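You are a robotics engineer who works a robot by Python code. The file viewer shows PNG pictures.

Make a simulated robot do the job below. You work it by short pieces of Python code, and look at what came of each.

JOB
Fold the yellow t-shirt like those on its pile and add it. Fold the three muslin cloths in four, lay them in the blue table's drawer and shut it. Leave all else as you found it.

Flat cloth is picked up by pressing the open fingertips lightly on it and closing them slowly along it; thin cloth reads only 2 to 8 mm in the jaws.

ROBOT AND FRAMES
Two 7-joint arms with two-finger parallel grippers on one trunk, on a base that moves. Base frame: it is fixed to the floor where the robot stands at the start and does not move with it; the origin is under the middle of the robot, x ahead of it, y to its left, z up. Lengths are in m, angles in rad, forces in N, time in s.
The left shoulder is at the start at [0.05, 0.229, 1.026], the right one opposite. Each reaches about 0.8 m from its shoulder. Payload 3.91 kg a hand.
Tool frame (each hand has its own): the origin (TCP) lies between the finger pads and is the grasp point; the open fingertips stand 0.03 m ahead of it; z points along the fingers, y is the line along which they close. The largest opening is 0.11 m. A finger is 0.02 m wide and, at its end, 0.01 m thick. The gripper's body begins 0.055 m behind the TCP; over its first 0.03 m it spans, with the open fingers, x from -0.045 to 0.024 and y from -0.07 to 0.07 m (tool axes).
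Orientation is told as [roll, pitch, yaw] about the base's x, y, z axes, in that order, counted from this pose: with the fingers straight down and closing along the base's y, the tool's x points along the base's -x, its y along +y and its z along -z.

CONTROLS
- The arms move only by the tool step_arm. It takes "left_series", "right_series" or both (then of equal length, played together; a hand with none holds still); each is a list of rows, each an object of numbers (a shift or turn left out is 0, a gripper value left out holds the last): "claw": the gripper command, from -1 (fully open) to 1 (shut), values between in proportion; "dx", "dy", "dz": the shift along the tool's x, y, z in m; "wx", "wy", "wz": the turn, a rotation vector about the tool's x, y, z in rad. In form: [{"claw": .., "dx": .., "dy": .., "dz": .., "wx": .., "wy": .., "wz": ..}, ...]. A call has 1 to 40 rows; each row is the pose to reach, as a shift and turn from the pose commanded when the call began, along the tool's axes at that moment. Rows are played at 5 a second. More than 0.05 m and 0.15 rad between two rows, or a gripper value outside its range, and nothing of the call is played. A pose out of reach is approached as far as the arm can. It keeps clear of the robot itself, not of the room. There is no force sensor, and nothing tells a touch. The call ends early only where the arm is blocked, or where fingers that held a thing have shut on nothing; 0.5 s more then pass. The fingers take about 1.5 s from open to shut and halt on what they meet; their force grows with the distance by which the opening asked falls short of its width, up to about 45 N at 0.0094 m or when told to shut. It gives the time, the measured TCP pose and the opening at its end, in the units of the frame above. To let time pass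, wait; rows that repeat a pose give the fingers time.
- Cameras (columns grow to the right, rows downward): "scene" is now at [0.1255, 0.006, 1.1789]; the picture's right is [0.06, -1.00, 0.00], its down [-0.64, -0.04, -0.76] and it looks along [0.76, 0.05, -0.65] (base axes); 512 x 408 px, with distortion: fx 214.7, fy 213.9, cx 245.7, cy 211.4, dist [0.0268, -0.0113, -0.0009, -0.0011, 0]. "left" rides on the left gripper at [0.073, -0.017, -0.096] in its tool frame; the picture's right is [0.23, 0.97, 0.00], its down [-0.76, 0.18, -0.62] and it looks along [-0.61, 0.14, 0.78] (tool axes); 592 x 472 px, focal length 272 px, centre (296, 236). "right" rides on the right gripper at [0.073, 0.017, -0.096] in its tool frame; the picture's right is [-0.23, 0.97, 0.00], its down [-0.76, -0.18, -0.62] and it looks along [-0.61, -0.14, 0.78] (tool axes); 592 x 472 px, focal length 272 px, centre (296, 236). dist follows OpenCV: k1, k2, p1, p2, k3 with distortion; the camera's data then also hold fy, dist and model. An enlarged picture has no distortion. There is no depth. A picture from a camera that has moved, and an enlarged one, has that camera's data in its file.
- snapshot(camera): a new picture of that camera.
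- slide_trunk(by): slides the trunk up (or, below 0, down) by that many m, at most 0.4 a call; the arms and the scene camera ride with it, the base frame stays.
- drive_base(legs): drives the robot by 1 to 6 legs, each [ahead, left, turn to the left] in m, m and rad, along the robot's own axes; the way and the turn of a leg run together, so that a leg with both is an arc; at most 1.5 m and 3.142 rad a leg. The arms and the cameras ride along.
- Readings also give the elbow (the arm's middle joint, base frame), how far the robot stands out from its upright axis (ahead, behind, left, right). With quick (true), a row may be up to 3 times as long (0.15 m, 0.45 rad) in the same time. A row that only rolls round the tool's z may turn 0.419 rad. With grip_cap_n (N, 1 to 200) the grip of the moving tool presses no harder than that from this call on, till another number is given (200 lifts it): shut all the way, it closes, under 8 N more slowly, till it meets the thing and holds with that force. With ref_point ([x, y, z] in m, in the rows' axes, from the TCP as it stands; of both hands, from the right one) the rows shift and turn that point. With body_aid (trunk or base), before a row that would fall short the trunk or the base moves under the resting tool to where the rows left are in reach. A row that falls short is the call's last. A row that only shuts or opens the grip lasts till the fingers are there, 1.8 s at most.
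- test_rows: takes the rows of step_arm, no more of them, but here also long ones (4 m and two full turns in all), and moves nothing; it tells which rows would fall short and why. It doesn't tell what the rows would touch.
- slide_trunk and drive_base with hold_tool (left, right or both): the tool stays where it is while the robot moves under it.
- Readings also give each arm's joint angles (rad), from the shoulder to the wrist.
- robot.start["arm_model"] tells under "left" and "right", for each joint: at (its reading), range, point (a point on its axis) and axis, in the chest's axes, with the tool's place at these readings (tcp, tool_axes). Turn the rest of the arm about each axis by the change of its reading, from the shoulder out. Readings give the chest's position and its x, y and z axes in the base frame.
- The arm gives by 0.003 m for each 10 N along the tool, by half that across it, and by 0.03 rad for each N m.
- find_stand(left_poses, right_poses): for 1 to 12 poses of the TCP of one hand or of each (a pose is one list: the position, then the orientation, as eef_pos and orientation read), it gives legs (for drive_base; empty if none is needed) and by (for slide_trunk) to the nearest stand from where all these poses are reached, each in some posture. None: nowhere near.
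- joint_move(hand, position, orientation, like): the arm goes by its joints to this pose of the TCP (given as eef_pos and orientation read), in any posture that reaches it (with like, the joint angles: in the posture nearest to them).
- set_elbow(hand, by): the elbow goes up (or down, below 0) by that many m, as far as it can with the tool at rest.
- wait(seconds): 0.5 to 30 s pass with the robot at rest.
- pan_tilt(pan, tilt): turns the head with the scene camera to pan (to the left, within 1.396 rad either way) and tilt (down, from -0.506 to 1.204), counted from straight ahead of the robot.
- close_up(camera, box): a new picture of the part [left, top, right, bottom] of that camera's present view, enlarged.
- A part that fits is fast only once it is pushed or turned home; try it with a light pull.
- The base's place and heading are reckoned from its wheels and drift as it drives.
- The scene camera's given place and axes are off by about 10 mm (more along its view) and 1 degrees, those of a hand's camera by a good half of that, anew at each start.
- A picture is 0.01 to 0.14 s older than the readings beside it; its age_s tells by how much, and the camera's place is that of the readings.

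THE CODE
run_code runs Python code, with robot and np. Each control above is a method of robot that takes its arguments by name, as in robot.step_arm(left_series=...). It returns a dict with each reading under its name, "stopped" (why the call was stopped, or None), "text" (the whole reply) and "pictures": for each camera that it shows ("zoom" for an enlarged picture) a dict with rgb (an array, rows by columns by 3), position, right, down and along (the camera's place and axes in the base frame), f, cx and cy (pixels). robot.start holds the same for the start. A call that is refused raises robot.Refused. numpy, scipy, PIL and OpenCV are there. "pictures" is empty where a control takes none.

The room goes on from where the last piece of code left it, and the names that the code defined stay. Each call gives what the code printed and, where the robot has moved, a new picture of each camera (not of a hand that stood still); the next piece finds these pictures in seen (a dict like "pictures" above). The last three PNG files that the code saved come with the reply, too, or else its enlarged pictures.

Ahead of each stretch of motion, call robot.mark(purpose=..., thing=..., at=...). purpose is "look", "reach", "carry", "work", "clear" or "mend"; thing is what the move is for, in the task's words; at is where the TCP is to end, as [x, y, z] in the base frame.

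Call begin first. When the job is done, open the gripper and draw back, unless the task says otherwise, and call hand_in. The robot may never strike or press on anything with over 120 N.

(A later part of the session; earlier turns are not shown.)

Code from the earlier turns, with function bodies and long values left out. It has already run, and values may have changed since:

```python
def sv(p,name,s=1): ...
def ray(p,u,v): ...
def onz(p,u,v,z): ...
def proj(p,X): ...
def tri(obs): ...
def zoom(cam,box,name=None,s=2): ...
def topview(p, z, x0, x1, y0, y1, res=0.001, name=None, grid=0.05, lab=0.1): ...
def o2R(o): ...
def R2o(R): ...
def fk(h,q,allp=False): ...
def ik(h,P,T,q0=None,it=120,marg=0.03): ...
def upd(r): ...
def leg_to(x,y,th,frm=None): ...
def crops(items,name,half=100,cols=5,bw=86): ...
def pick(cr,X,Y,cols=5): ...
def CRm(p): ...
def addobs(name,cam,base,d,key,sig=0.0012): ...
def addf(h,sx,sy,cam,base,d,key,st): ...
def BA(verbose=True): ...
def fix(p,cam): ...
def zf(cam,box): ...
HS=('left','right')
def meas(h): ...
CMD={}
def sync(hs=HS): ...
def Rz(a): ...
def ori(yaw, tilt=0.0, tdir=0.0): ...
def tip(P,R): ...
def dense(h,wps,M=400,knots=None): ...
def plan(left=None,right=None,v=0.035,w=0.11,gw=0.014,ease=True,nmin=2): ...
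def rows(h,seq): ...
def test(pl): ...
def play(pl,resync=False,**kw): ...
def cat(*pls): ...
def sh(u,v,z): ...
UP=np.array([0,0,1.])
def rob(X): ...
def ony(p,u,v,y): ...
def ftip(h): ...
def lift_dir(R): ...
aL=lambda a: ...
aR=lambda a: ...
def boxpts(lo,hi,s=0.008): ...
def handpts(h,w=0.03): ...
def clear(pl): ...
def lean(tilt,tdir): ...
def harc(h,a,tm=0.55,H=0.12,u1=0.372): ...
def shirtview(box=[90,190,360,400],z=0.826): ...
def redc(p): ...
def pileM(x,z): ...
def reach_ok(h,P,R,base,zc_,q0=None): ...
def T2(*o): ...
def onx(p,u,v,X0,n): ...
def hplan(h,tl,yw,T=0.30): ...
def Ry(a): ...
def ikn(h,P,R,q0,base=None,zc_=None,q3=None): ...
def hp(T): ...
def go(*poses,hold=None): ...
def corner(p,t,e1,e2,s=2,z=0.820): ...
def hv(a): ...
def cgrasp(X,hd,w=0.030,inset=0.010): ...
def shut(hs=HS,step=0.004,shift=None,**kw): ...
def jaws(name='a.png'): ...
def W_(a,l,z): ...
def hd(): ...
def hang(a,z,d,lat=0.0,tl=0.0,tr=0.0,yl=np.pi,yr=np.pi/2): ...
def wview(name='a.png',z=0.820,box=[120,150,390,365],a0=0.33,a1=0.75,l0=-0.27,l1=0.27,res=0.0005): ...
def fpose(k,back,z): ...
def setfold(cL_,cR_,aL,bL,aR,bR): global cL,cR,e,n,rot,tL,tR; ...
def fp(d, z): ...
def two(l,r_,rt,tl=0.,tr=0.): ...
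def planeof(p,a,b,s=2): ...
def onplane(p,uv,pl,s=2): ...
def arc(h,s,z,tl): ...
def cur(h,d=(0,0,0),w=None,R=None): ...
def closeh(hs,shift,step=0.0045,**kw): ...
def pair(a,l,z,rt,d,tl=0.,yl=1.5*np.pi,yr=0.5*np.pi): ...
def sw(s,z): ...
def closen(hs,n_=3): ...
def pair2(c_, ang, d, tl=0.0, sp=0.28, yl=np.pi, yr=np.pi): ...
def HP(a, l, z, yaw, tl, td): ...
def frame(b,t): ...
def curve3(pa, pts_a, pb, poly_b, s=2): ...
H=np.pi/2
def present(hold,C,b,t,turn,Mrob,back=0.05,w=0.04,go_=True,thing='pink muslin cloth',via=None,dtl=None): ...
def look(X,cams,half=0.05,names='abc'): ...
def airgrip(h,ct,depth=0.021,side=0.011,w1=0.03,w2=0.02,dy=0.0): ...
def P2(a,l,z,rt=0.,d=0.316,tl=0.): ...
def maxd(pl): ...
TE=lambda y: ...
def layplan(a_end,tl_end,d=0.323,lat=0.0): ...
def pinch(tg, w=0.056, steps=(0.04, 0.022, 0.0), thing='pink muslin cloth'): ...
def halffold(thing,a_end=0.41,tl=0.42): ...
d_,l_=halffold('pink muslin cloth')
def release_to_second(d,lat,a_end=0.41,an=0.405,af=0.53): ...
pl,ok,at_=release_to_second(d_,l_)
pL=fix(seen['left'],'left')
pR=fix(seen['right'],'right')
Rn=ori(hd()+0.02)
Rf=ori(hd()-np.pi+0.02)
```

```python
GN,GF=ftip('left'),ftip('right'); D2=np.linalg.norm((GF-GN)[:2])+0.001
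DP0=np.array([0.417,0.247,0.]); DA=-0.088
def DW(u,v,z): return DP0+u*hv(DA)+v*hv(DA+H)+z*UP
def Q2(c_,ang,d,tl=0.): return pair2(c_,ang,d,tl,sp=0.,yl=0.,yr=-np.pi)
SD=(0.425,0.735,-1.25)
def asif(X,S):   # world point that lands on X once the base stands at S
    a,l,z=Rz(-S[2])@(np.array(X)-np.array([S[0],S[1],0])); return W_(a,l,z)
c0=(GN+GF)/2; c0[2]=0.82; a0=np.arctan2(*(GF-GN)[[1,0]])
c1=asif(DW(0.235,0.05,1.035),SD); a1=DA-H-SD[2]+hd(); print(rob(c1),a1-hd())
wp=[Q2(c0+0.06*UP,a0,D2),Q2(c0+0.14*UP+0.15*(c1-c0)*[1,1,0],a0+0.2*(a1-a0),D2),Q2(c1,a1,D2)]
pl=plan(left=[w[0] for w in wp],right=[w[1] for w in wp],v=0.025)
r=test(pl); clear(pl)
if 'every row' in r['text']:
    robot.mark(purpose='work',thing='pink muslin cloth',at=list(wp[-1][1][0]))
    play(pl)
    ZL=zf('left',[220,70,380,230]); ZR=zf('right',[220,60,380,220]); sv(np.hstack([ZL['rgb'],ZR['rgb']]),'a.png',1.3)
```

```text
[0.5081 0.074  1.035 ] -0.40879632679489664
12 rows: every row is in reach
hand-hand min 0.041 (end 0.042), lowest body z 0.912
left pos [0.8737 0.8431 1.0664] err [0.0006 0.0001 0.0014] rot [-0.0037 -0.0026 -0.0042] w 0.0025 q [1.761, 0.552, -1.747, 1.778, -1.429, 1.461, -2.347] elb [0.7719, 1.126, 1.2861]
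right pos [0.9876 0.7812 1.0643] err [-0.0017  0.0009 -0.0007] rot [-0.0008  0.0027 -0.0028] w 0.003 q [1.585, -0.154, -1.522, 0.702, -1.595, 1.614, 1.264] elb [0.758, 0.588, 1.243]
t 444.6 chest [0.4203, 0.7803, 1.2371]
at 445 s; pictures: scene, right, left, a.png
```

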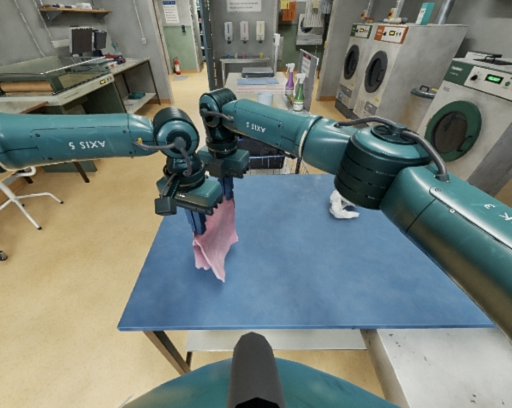

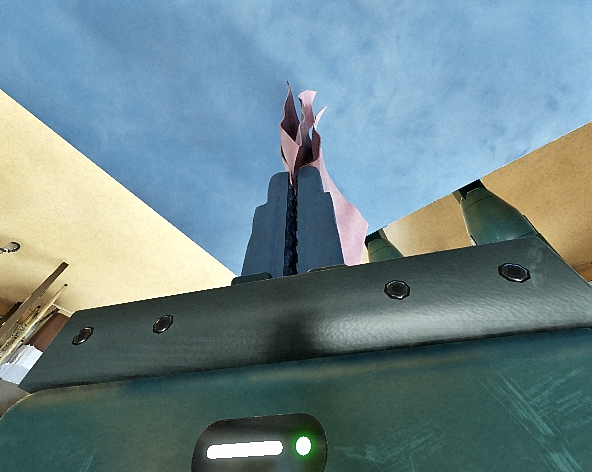

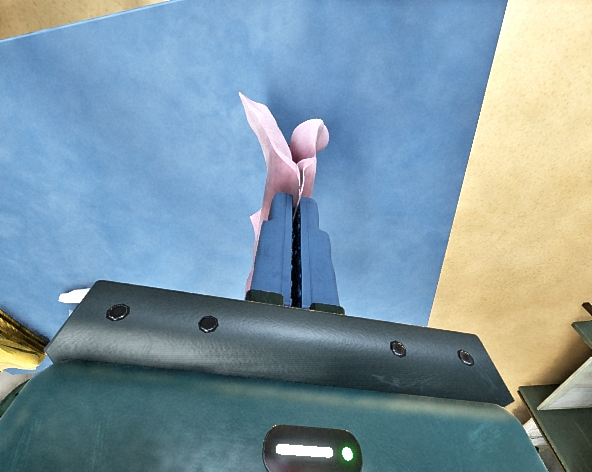

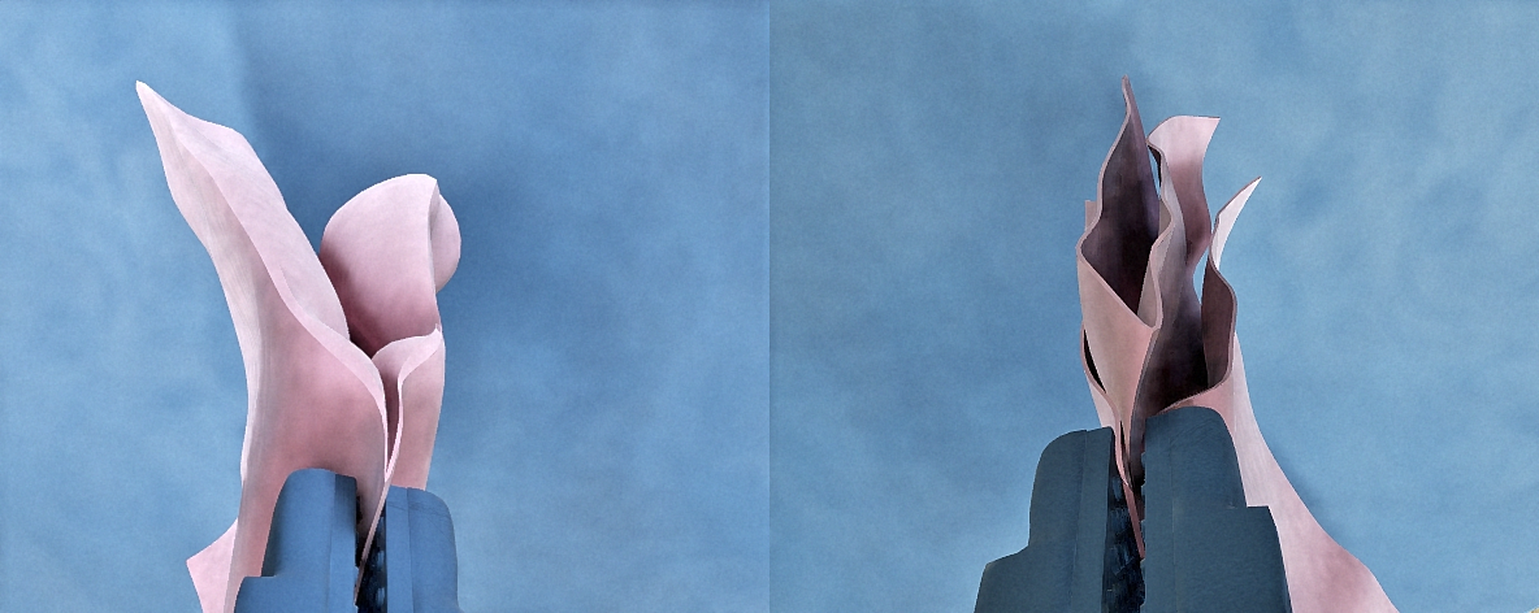

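```python
ZS=zf('scene',[175,190,265,290]); sv(ZS,'b.png',2)
P,R=CMD['left']
for uv in[(137,82),(425,176),(460,240),(187,558)]:
    print(uv,[((onz(ZL,uv[0]/1.3,uv[1]/1.3,z)-ftip('left'))@R).round(3) for z in(0.875,0.90)])
P,R=CMD['right']
for uv in[(1126-770,75),(1220-770,118),(1260-770,178),(1087-770,202)]:
    print(uv,[((onz(ZR,uv[0]/1.3,uv[1]/1.3,z)-ftip('right'))@R).round(3) for z in(0.875,0.90)])
```

```text
(137, 82) [array([ 0.016, -0.063,  0.16 ]), array([ 0.022, -0.059,  0.135])]
(425, 176) [array([0.011, 0.014, 0.16 ]), array([0.017, 0.011, 0.135])]
(460, 240) [array([-0.003,  0.028,  0.16 ]), array([0.005, 0.024, 0.135])]
(187, 558) [array([-0.127, -0.033,  0.16 ]), array([-0.109, -0.031,  0.135])]
(356, 75) [array([0.024, 0.001, 0.16 ]), array([0.028, 0.002, 0.135])]
(450, 118) [array([0.01 , 0.021, 0.16 ]), array([0.014, 0.02 , 0.135])]
(490, 178) [array([-0.006,  0.028,  0.16 ]), array([-0.   ,  0.027,  0.135])]
(317, 202) [array([-0.001, -0.016,  0.16 ]), array([ 0.004, -0.014,  0.135])]
at 446 s; pictures: b.png
```

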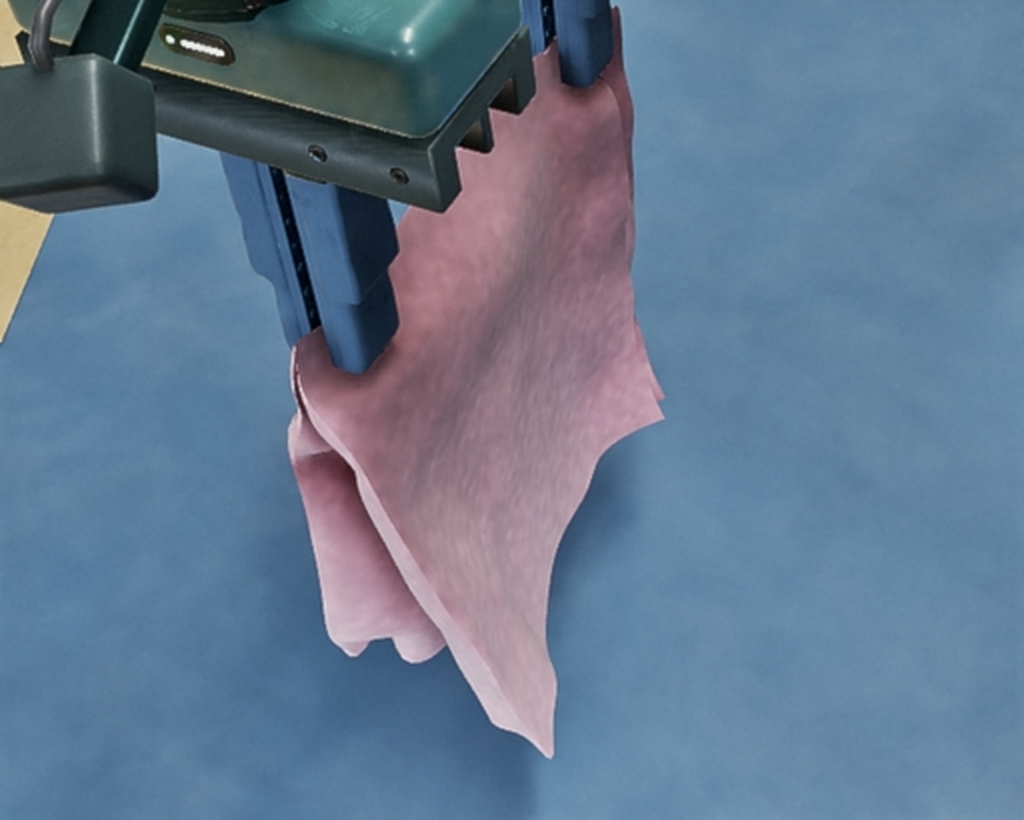

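```python
robot.mark(purpose='carry',thing='pink muslin cloth',at=list(DW(0.19,-0.015,0.73)))
go(SD)
print([np.round((ftip(h)-DP0)@Rz(DA),3) for h in HS])
Z=zf('scene',[150,170,400,370]); sv(Z,'b.png',2)
```

```text
None [0.4282, 0.7344, -1.246] t 449.4
[array([0.239, 0.119, 1.037]), array([ 0.239, -0.011,  1.034])]
at 450 s; pictures: scene, right, left, b.png
```

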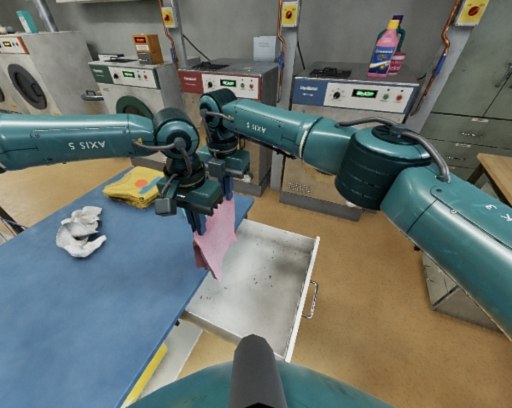

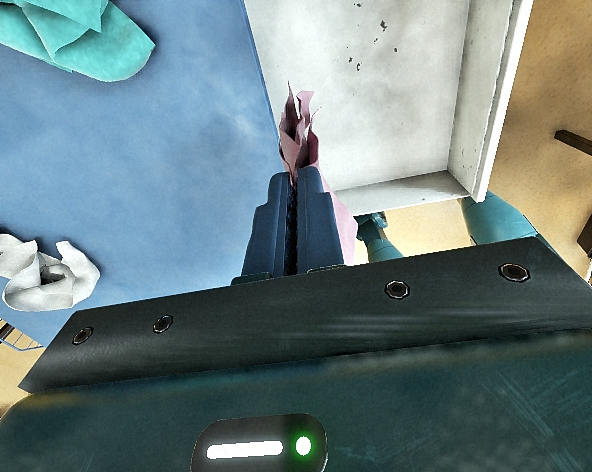

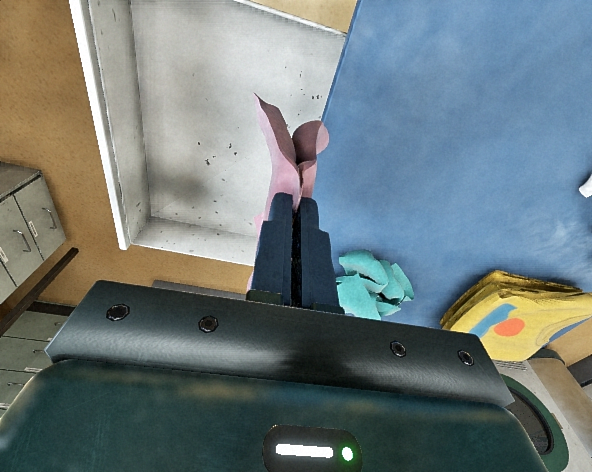

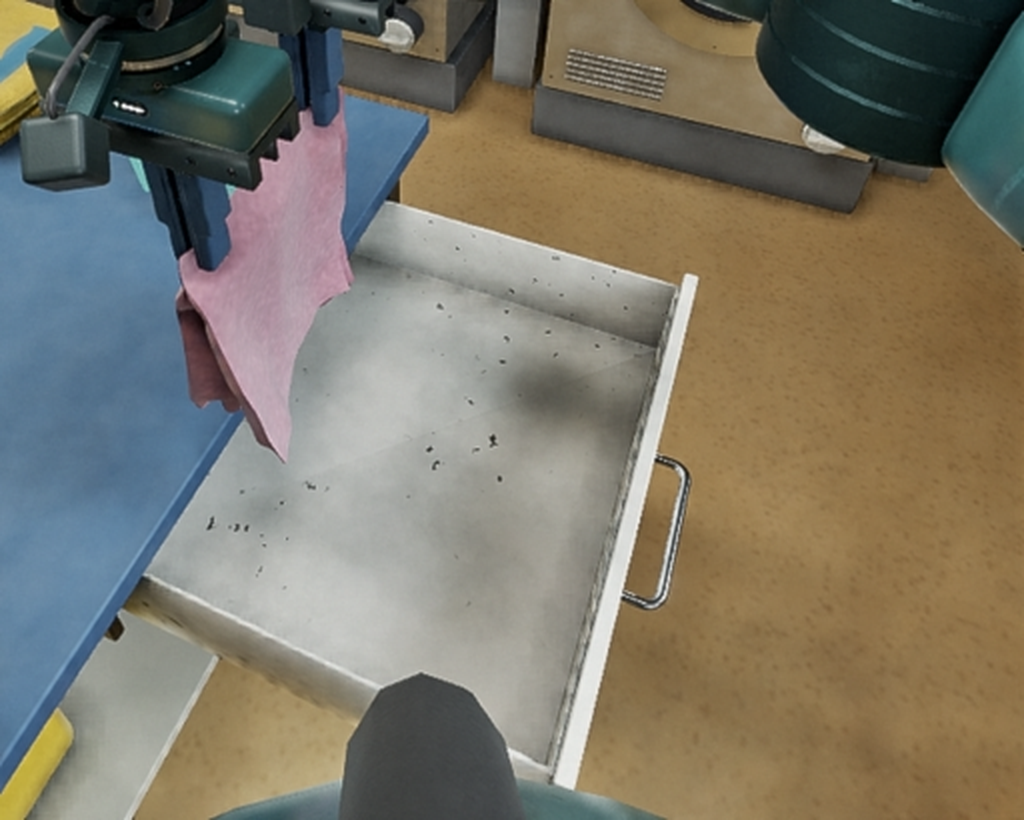

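```python
pL=fix(seen['left'],'left'); pR=fix(seen['right'],'right')
def D_(X): return np.round((np.array(X)-DP0)@Rz(DA),4)
print('floor mark',D_(T2((Z,493,440,2),(pL,199,144,1),(pR,383,26,1))))
print('far floor corner',D_(T2((Z,657,347,2),(pL,151,217,1))))
print('near floor corner',D_(onz(pR,447,170,0.685)))
print('front top far outer',D_(T2((Z,698,277,2),(pL,121,249,1))))
print('front top far inner',D_(T2((Z,685,274,2),(pL,128,247,1))))
print('side top far',D_(T2((Z,675,286,2),(pL,134,243,1))))
print('front near',D_(onz(pR,483,201,0.79)),D_(onz(pR,474,198,0.79)))
for uv in[(357,5),(325,115)]: print('table edge L',D_(onz(pL,*uv,0.818)))
for uv in[(243,3),(278,145)]: print('table edge R',D_(onz(pR,*uv,0.818)))
print('handle',D_(onz(Z,690/2,475/2,0.728)),D_(onz(Z,660/2,602/2,0.728)))
```

```text
[0.5138 0.2032 0.6807] [0.0135 0.0232 0.0111]
floor mark [ 0.1003 -0.0351  0.6807]
[0.3932 0.0542 0.6943] [0.0007 0.0007]
far floor corner [-0.0068 -0.1941  0.6943]
near floor corner [-0.0006  0.2019  0.685 ]
[0.3759 0.0452 0.7898] [0.0003 0.0003]
front top far outer [-0.0232 -0.2046  0.7898]
[0.3867 0.0454 0.7865] [0.0023 0.0023]
front top far inner [-0.0125 -0.2035  0.7865]
[0.3925 0.0475 0.7735] [0.0005 0.0005]
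side top far [-0.0069 -0.2008  0.7735]
front near [-0.0121  0.2091  0.79  ] [0.0026 0.2    0.79  ]
table edge L [0.274  0.2242 0.818 ]
table edge L [0.2739 0.1195 0.818 ]
table edge R [ 0.2712 -0.103   0.818 ]
table edge R [0.2759 0.0378 0.818 ]
handle [-0.0525 -0.049   0.728 ] [-0.048   0.0594  0.728 ]
at 450 s; pictures: none, as the robot has not moved
```

```python
for a,b in[((493,440),(383,26)),((500,479),(395,49)),((430,450),(351,59)),((436,465),(358,67))]:
    X=T2((Z,*a,2),(pR,*b,1)); print(D_(X),proj(pL,X))
AD=DA-H
def dpose(u,z,tl=0.,v=0.05): return Q2(DW(u,v,z),AD,D2,tl)
wp=[dpose(0.16,1.025),dpose(0.09,1.0)]
pl=plan(left=[w[0] for w in wp],right=[w[1] for w in wp],v=0.025); test(pl); clear(pl)
```

```text
[0.5209 0.193  0.6862] [0.0002 0.0002]
[ 0.1083 -0.0446  0.6862] [[209.2916 162.7464]]
[0.5071 0.2257 0.683 ] [0.0001 0.0001]
[ 0.0916 -0.0133  0.683 ] [[200.9578 144.0177]]
[0.571  0.2175 0.6844] [0.0004 0.0004]
[ 0.156  -0.0158  0.6844] [[236.4534 153.743 ]]
[0.5626 0.2305 0.6852] [0.0002 0.0002]
[ 0.1465 -0.0036  0.6852] [[231.7246 146.3821]]
8 rows: every row is in reach
hand-hand min 0.041 (end 0.042), lowest body z 1.085
at 451 s; pictures: scene
```

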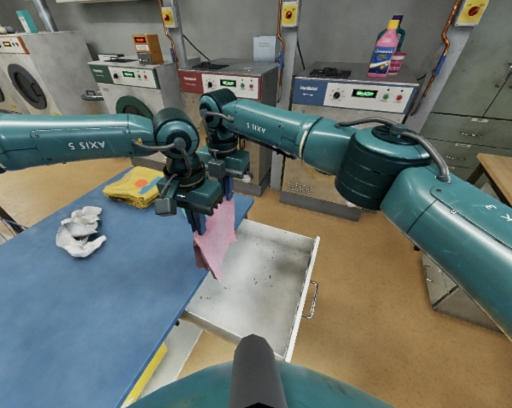

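```python
def boxd(X,lo,hi): return np.linalg.norm(np.maximum(0,np.maximum(np.array(lo)-X,X-np.array(hi))),axis=1).min()
def dcheck(pl):
    B={'table':([0.273,-0.4,0.775],[1,0.9,0.819]),'front':([-0.024,-0.21,0.66],[-0.004,0.21,0.791]),'near':([0,0.195,0.66],[0.4,0.21,0.776]),'far':([0,-0.21,0.66],[0.4,-0.193,0.776]),'floor':([0,-0.2,0.6],[0.4,0.2,0.685])}
    m={k:9 for k in B}
    for h in pl:
        for P,R,W in pl[h]:
            X=(P+handpts(h,W)@R.T-DP0)@Rz(DA)
            for k in B: m[k]=min(m[k],boxd(X,*B[k]))
    print({k:round(v,3) for k,v in m.items()}); return min(m.values())
play(pl)
upd(robot.slide_trunk(by=-0.125)); sync(); print(D_(ftip('left')),D_(ftip('right')))
wp=[dpose(0.028,0.862),dpose(0.05,0.835),dpose(0.105,0.782,-0.05),dpose(0.155,0.728,-0.1),dpose(0.18,0.699,-0.1)]
pl=plan(left=[w[0] for w in wp],right=[w[1] for w in wp],v=0.02); test(pl); clear(pl); dcheck(pl)
```

```text
left pos [0.5166 0.3543 1.0304] err [-0.0002 -0.0004  0.0004] rot [-0.0068  0.0026  0.0008] w 0.0025 q [1.689, 0.164, -1.754, 1.719, -1.484, 1.388, -2.016] elb [0.7867, 0.478, 1.2721]
right pos [0.5047 0.2238 1.03  ] err [-0.0005  0.0007  0.    ] rot [-0.0003 -0.004   0.0022] w 0.003 q [1.511, 0.422, -1.543, 1.466, -1.625, 1.564, 1.45] elb [0.214, 0.3039, 1.2218]
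t 452.8 chest [0.4267, 0.7342, 1.2387]
[0.0894 0.1151 0.8758] [ 0.0902 -0.0157  0.8759]
16 rows: every row is in reach
hand-hand min 0.042 (end 0.042), lowest body z 0.777
{'table': np.float64(0.014), 'front': np.float64(0.061), 'near': np.float64(0.037), 'far': np.float64(0.084), 'floor': np.float64(0.013)}
at 455 s; pictures: scene, right, left
```

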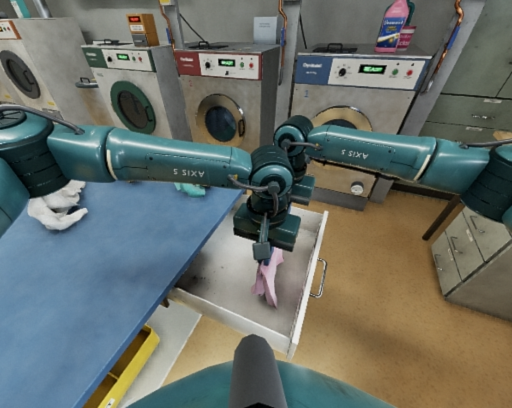

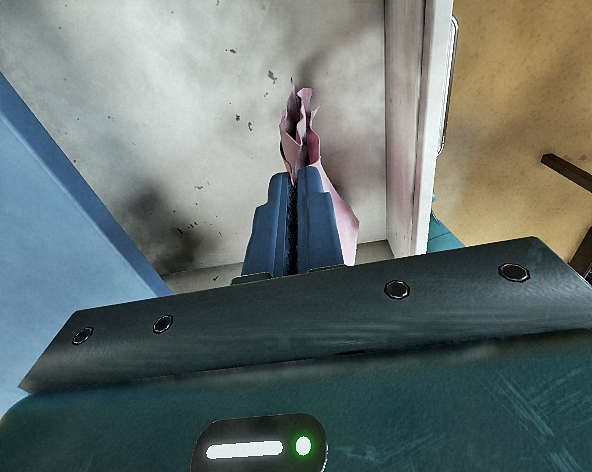

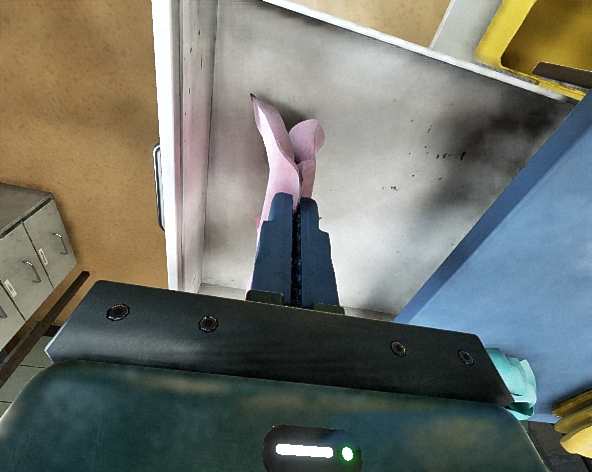

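```python
play(pl)
ZL=zf('left',[60,80,400,300]); ZR=zf('right',[220,40,560,260]); sv(np.hstack([ZL['rgb'],ZR['rgb']]),'a.png',1.3)
Z=zf('scene',[170,210,330,338]); sv(Z,'b.png',2)
```

```text
left pos [0.6085 0.3456 0.7306] err [-0.001  -0.0009  0.0017] rot [-0.0017  0.0032  0.0028] w 0.0025 q [1.391, 0.36, -1.962, 1.574, -1.684, 1.045, -2.293] elb [0.8391, 0.5131, 1.052]
right pos [0.5971 0.2161 0.728 ] err [-0.0008  0.0011 -0.0009] rot [0.0023 0.0038 0.0002] w 0.003 q [1.232, -0.122, -1.669, 0.618, -1.765, 1.367, 1.199] elb [0.3712, 0.36, 1.009]
t 459.5 chest [0.4264, 0.7346, 1.1127]
at 460 s; pictures: scene, right, left, a.png, b.png
```

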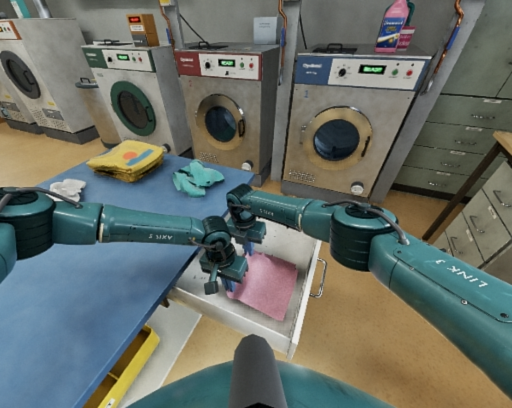

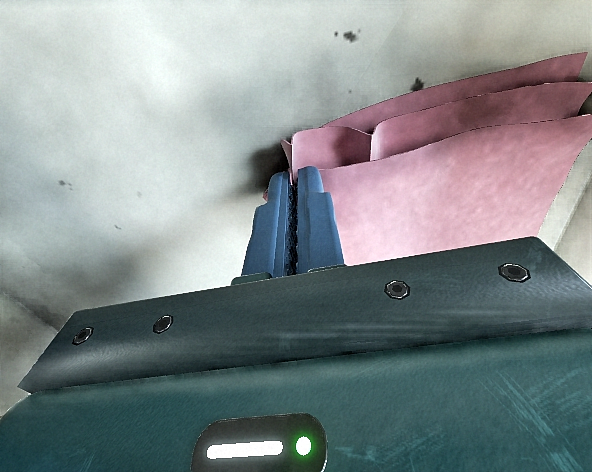

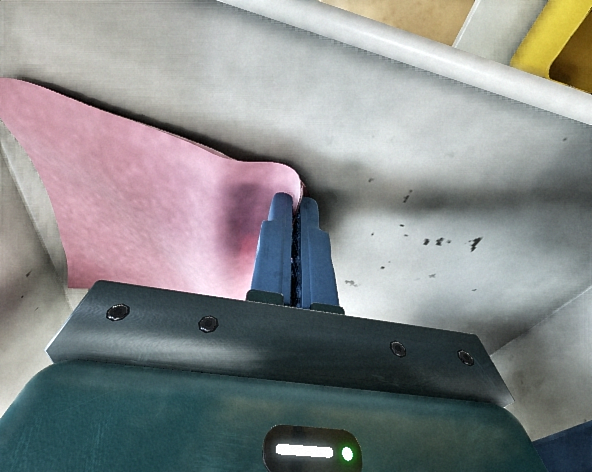

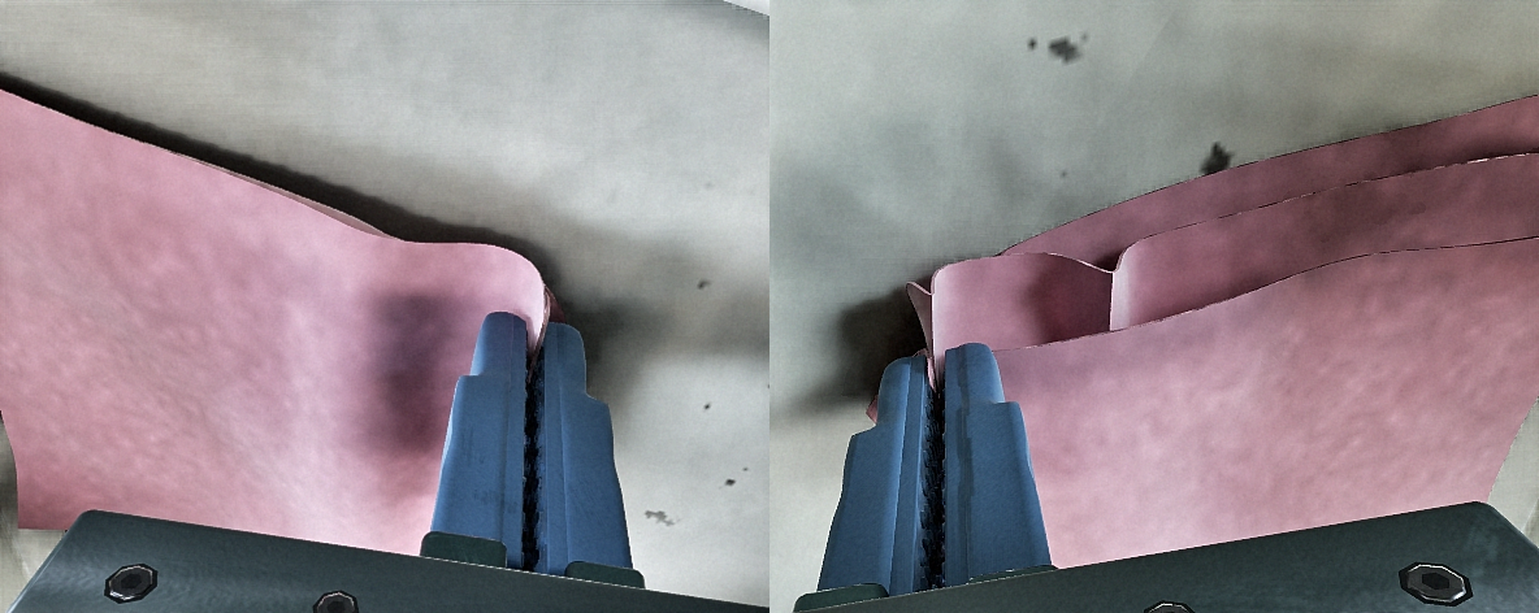

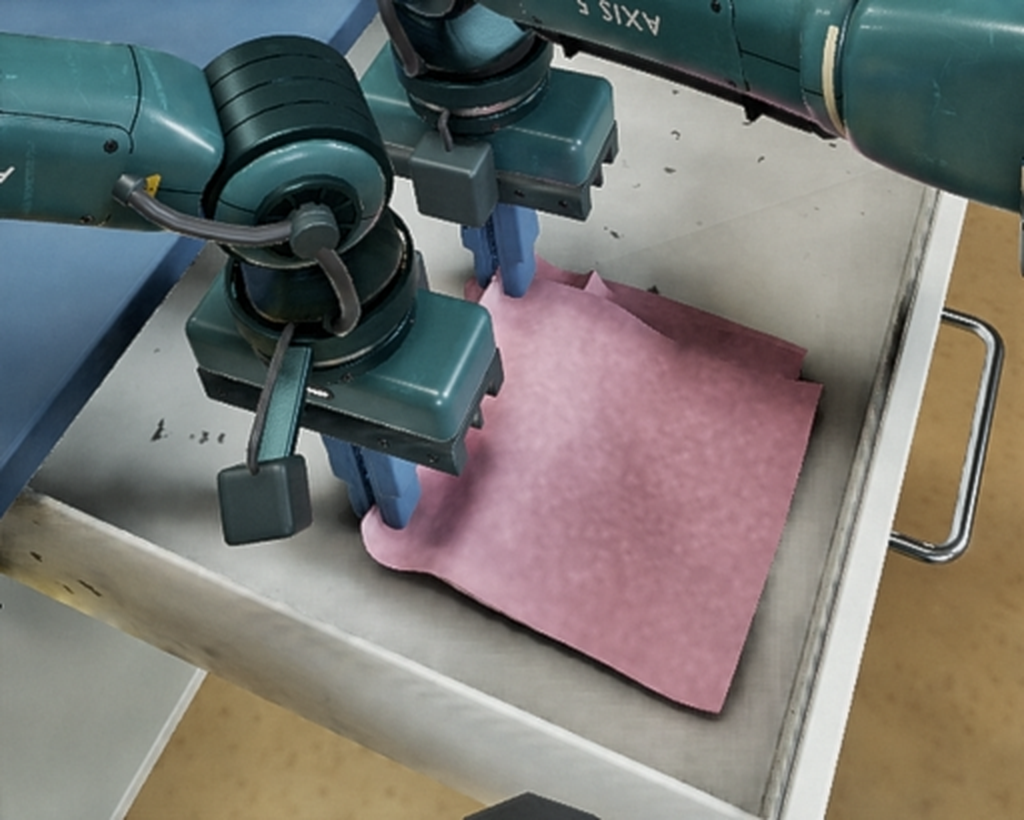

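```python
def drelease(z0=0.699,v=0.05,u0=0.18):
    wp=[(dpose(u0+0.012,z0,0.0,v),0.022),(dpose(u0+0.03,z0+0.005,0.17,v),0.026),(dpose(u0+0.026,z0+0.04,0.15,v),0.03),(dpose(u0+0.01,0.86,0.05,v),0.035)]
    pl=plan(left=[(*w[0],g) for w,g in wp],right=[(*w[1],g) for w,g in wp],v=0.026,gw=0.008); r=test(pl); c_=clear(pl); d=dcheck(pl)
    if 'every row' in r['text'] and c_>0.02 and d>0.006:
        robot.mark(purpose='clear',thing=THING,at=list(wp[-1][0][1][0])); play(pl)
THING='pink muslin cloth'
drelease()
Z=zf('scene',[170,210,330,338]); sv(Z,'b.png',2)
ZT1=zf('scene',[165,150,235,206]); sv(ZT1,'a.png',2)
```

```text
12 rows: every row is in reach
hand-hand min 0.042 (end 0.042), lowest body z 0.777
{'table': np.float64(0.01), 'front': np.float64(0.124), 'near': np.float64(0.035), 'far': np.float64(0.083), 'floor': np.float64(0.013)}
left pos [0.615  0.3461 0.8896] err [ 0.      0.0001 -0.0004] rot [ 0.0028 -0.0023 -0.0042] w 0.035 q [1.719, 0.382, -1.848, 1.768, -1.504, 1.372, -2.196] elb [0.8451, 0.513, 1.1502]
right pos [0.6031 0.2143 0.8889] err [-0.0003 -0.0002 -0.0011] rot [ 0.0005  0.006  -0.0038] w 0.0343 q [1.482, 0.103, -1.531, 1.072, -1.655, 1.513, 1.382] elb [0.312, 0.317, 1.085]
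t 462.4 chest [0.4267, 0.7343, 1.1119]
at 462 s; pictures: scene, right, left, b.png, a.png
```

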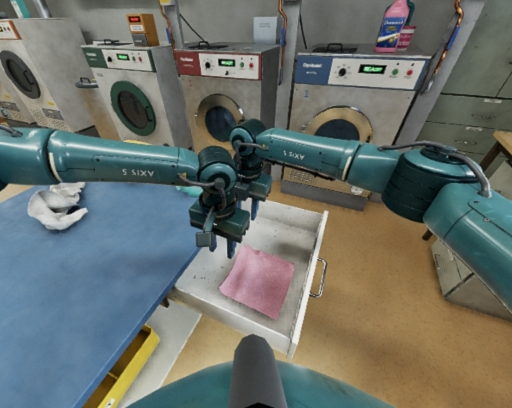

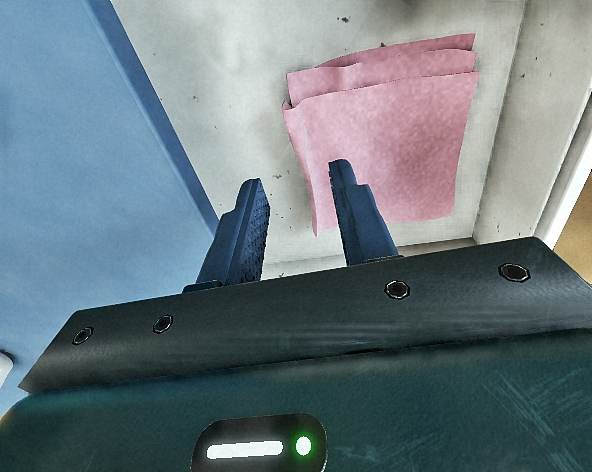

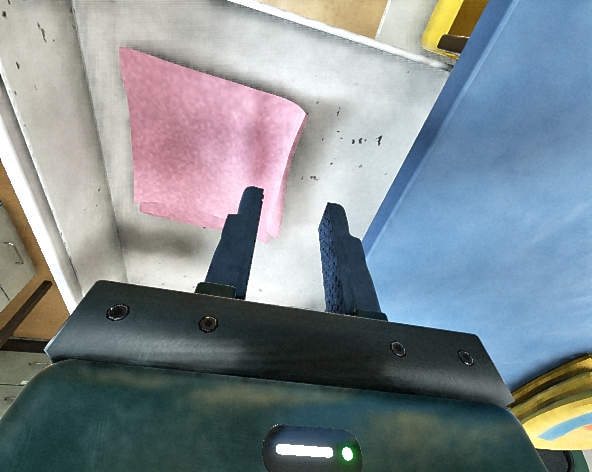

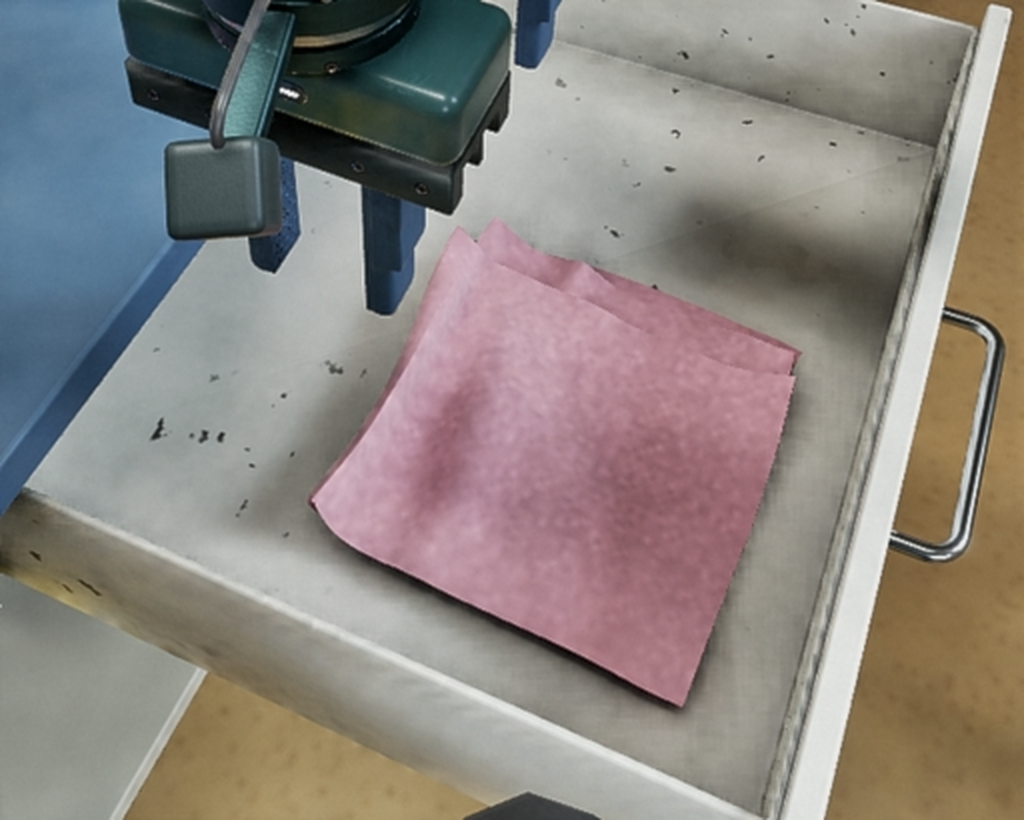

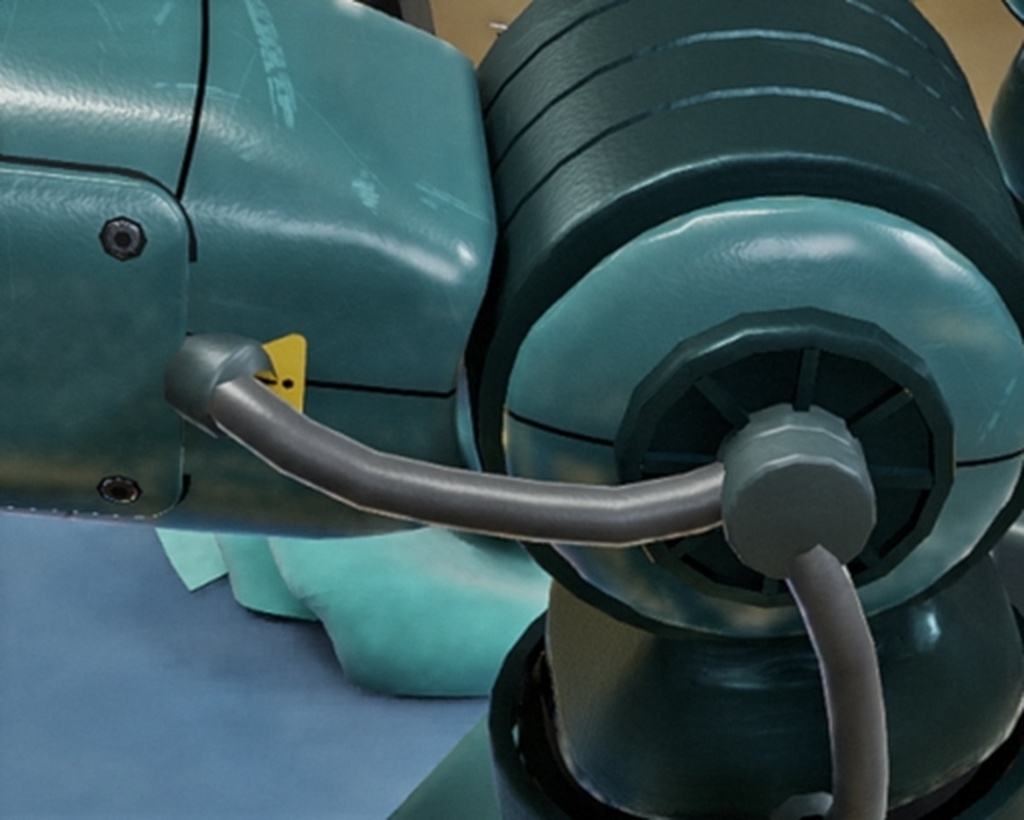

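```python
THING='teal muslin cloth'
Lw=[(*HP(0.47,0.12,0.94,-0.25,0.08,0),0.04),(*HP(0.64,0.18,0.975,0.0,0.3,0),0.045)]
Rw=[(*HP(0.53,-0.07,0.94,-np.pi+0.1,0.1,H),0.04),(*HP(0.47,-0.17,0.97,-np.pi+0.8,0.45,H),0.04)]
pl=plan(left=Lw,right=Rw,v=0.032,w=0.13); r=test(pl); c_=clear(pl); d=dcheck(pl)
if 'every row' in r['text'] and c_>0.02 and d>0.01:
    robot.mark(purpose='reach',thing=THING,at=[0.82,0.10,0.89]); play(pl)
    ZL,ZS=look(np.array([0.86,0.05,0.85]),['left','scene'],half=0.10)
```

```text
12 rows: every row is in reach
hand-hand min 0.025 (end 0.269), lowest body z 0.950
{'table': np.float64(0.069), 'front': np.float64(0.165), 'near': np.float64(0.114), 'far': np.float64(0.188), 'floor': np.float64(0.182)}
left pos [0.8   0.193 1.002] err [-0.0001 -0.0006 -0.0017] rot [ 0.0022 -0.0003 -0.0037] w 0.045 q [1.803, 0.473, -1.752, 1.157, -1.541, 1.354, -2.456] elb [0.8651, 0.535, 1.175]
right pos [0.4044 0.2306 0.9969] err [-0.0002  0.0001 -0.0001] rot [-0.0078  0.0069 -0.0025] w 0.0403 q [1.431, 0.897, -1.208, 1.737, -1.323, 1.503, 0.047] elb [0.0721, 0.345, 1.091]
t 465.3 chest [0.4267, 0.7343, 1.1133]
at 465 s; pictures: scene, right, left, a.png, b.png
```

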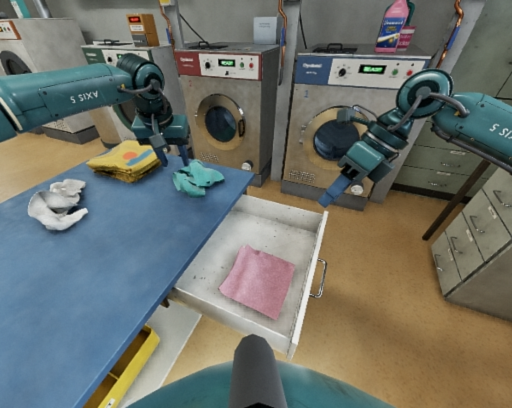

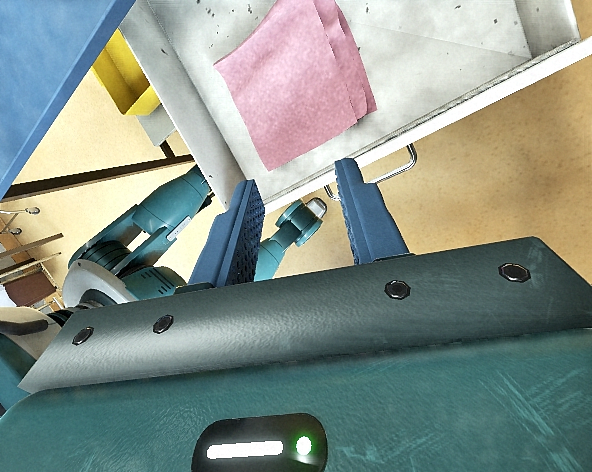

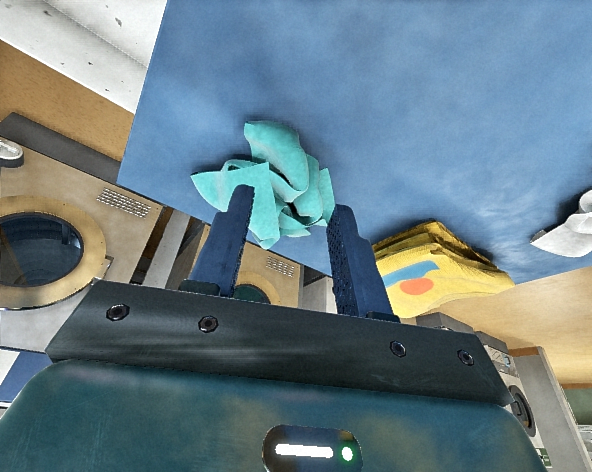

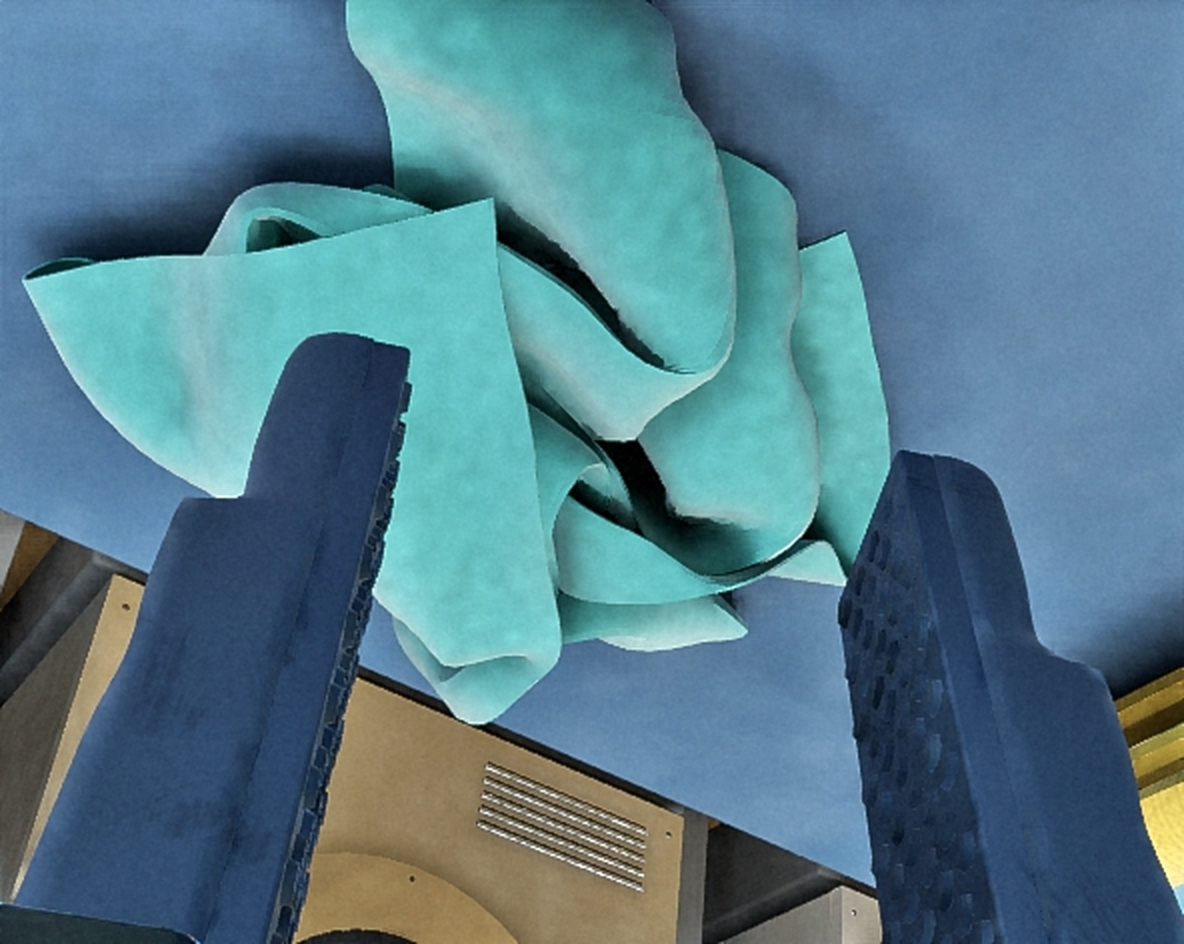

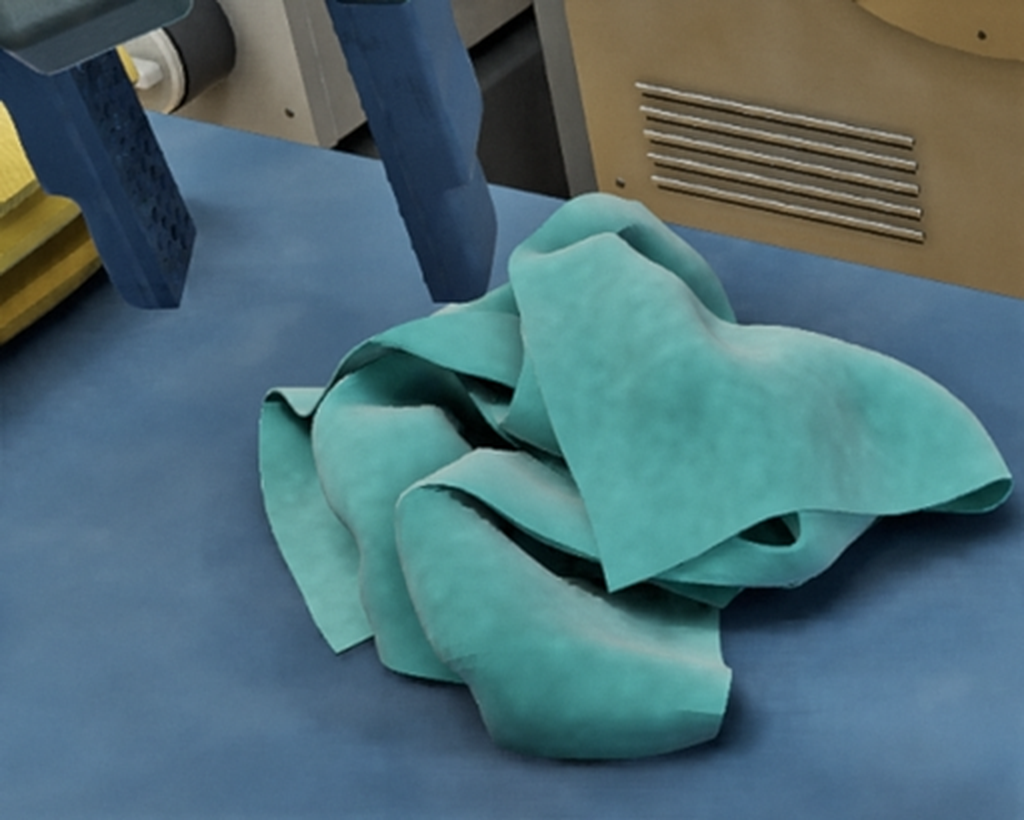

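```python
C=T2((ZL,493,199,2),(ZS,609,591,2)); print('T1',rob(C))
eA=curve3(ZS,[(595,545),(575,490),(552,430),(530,360),(515,290)],ZL,[(493,199),(497,270),(512,340),(530,430),(545,540),(560,620),(555,660)])
eB=curve3(ZS,[(660,572),(720,545),(780,516),(850,512),(930,510)],ZL,[(493,199),(430,212),(330,236),(250,253),(200,256),(95,261),(25,279)])
print('edge A',np.array([rob(x) for x in eA])); print('edge B',np.array([rob(x) for x in eB]))
print('T2',rob(T2((ZL,846,232,2),(ZS,336,653,2))))
print('below edge',np.array([rob(x) for x in curve3(ZS,[(470,497),(520,530),(590,557)],ZL,[(712,370),(665,368),(620,340),(570,290),(500,243)])]))
print('lobe pts',rob(T2((ZL,715,372,2),(ZS,402,497,2))),rob(T2((ZL,25,279,2),(ZS,1010,481,2))),rob(T2((ZL,400,192,2),(ZS,718,607,2))))
ZL2=zf('left',[235,135,305,191]); sv(ZL2,'a.png',2)
u,v=proj(fix(seen['scene'],'scene'),C)[0]; ZS2=zf('scene',[int(u-20),int(v-18),int(u+20),int(v+14)]); sv(ZS2,'b.png',2)
```

```text
[0.8118 0.0975 0.8398] [0.0015 0.0015]
T1 [0.7259 0.1605 0.8398]
edge A [[0.7174 0.1605 0.8572]
 [0.7241 0.1643 0.8676]
 [0.7388 0.1708 0.8744]
 [0.7566 0.1774 0.8821]
 [0.7872 0.186  0.8831]]
edge B [[0.7334 0.151  0.8384]
 [0.7389 0.1371 0.8419]
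 [0.7433 0.1228 0.8467]
 [0.7584 0.1089 0.8374]
 [0.774  0.0918 0.8272]]
[0.8822 0.1104 0.8158] [0.0014 0.0014]
T2 [0.7362 0.2312 0.8158]
below edge [[0.7513 0.1968 0.8487]
 [0.77   0.1923 0.8266]
 [0.749  0.1708 0.8325]]
[0.8602 0.0999 0.8582] [0.0017 0.0017]
[0.743  0.0212 0.8354] [0.0017 0.0017]
[0.8012 0.0697 0.8181] [0.0011 0.0011]
lobe pts [0.7391 0.207  0.8582] [0.7763 0.0709 0.8354] [0.7489 0.1415 0.8181]
at 465 s; pictures: a.png, b.png
```

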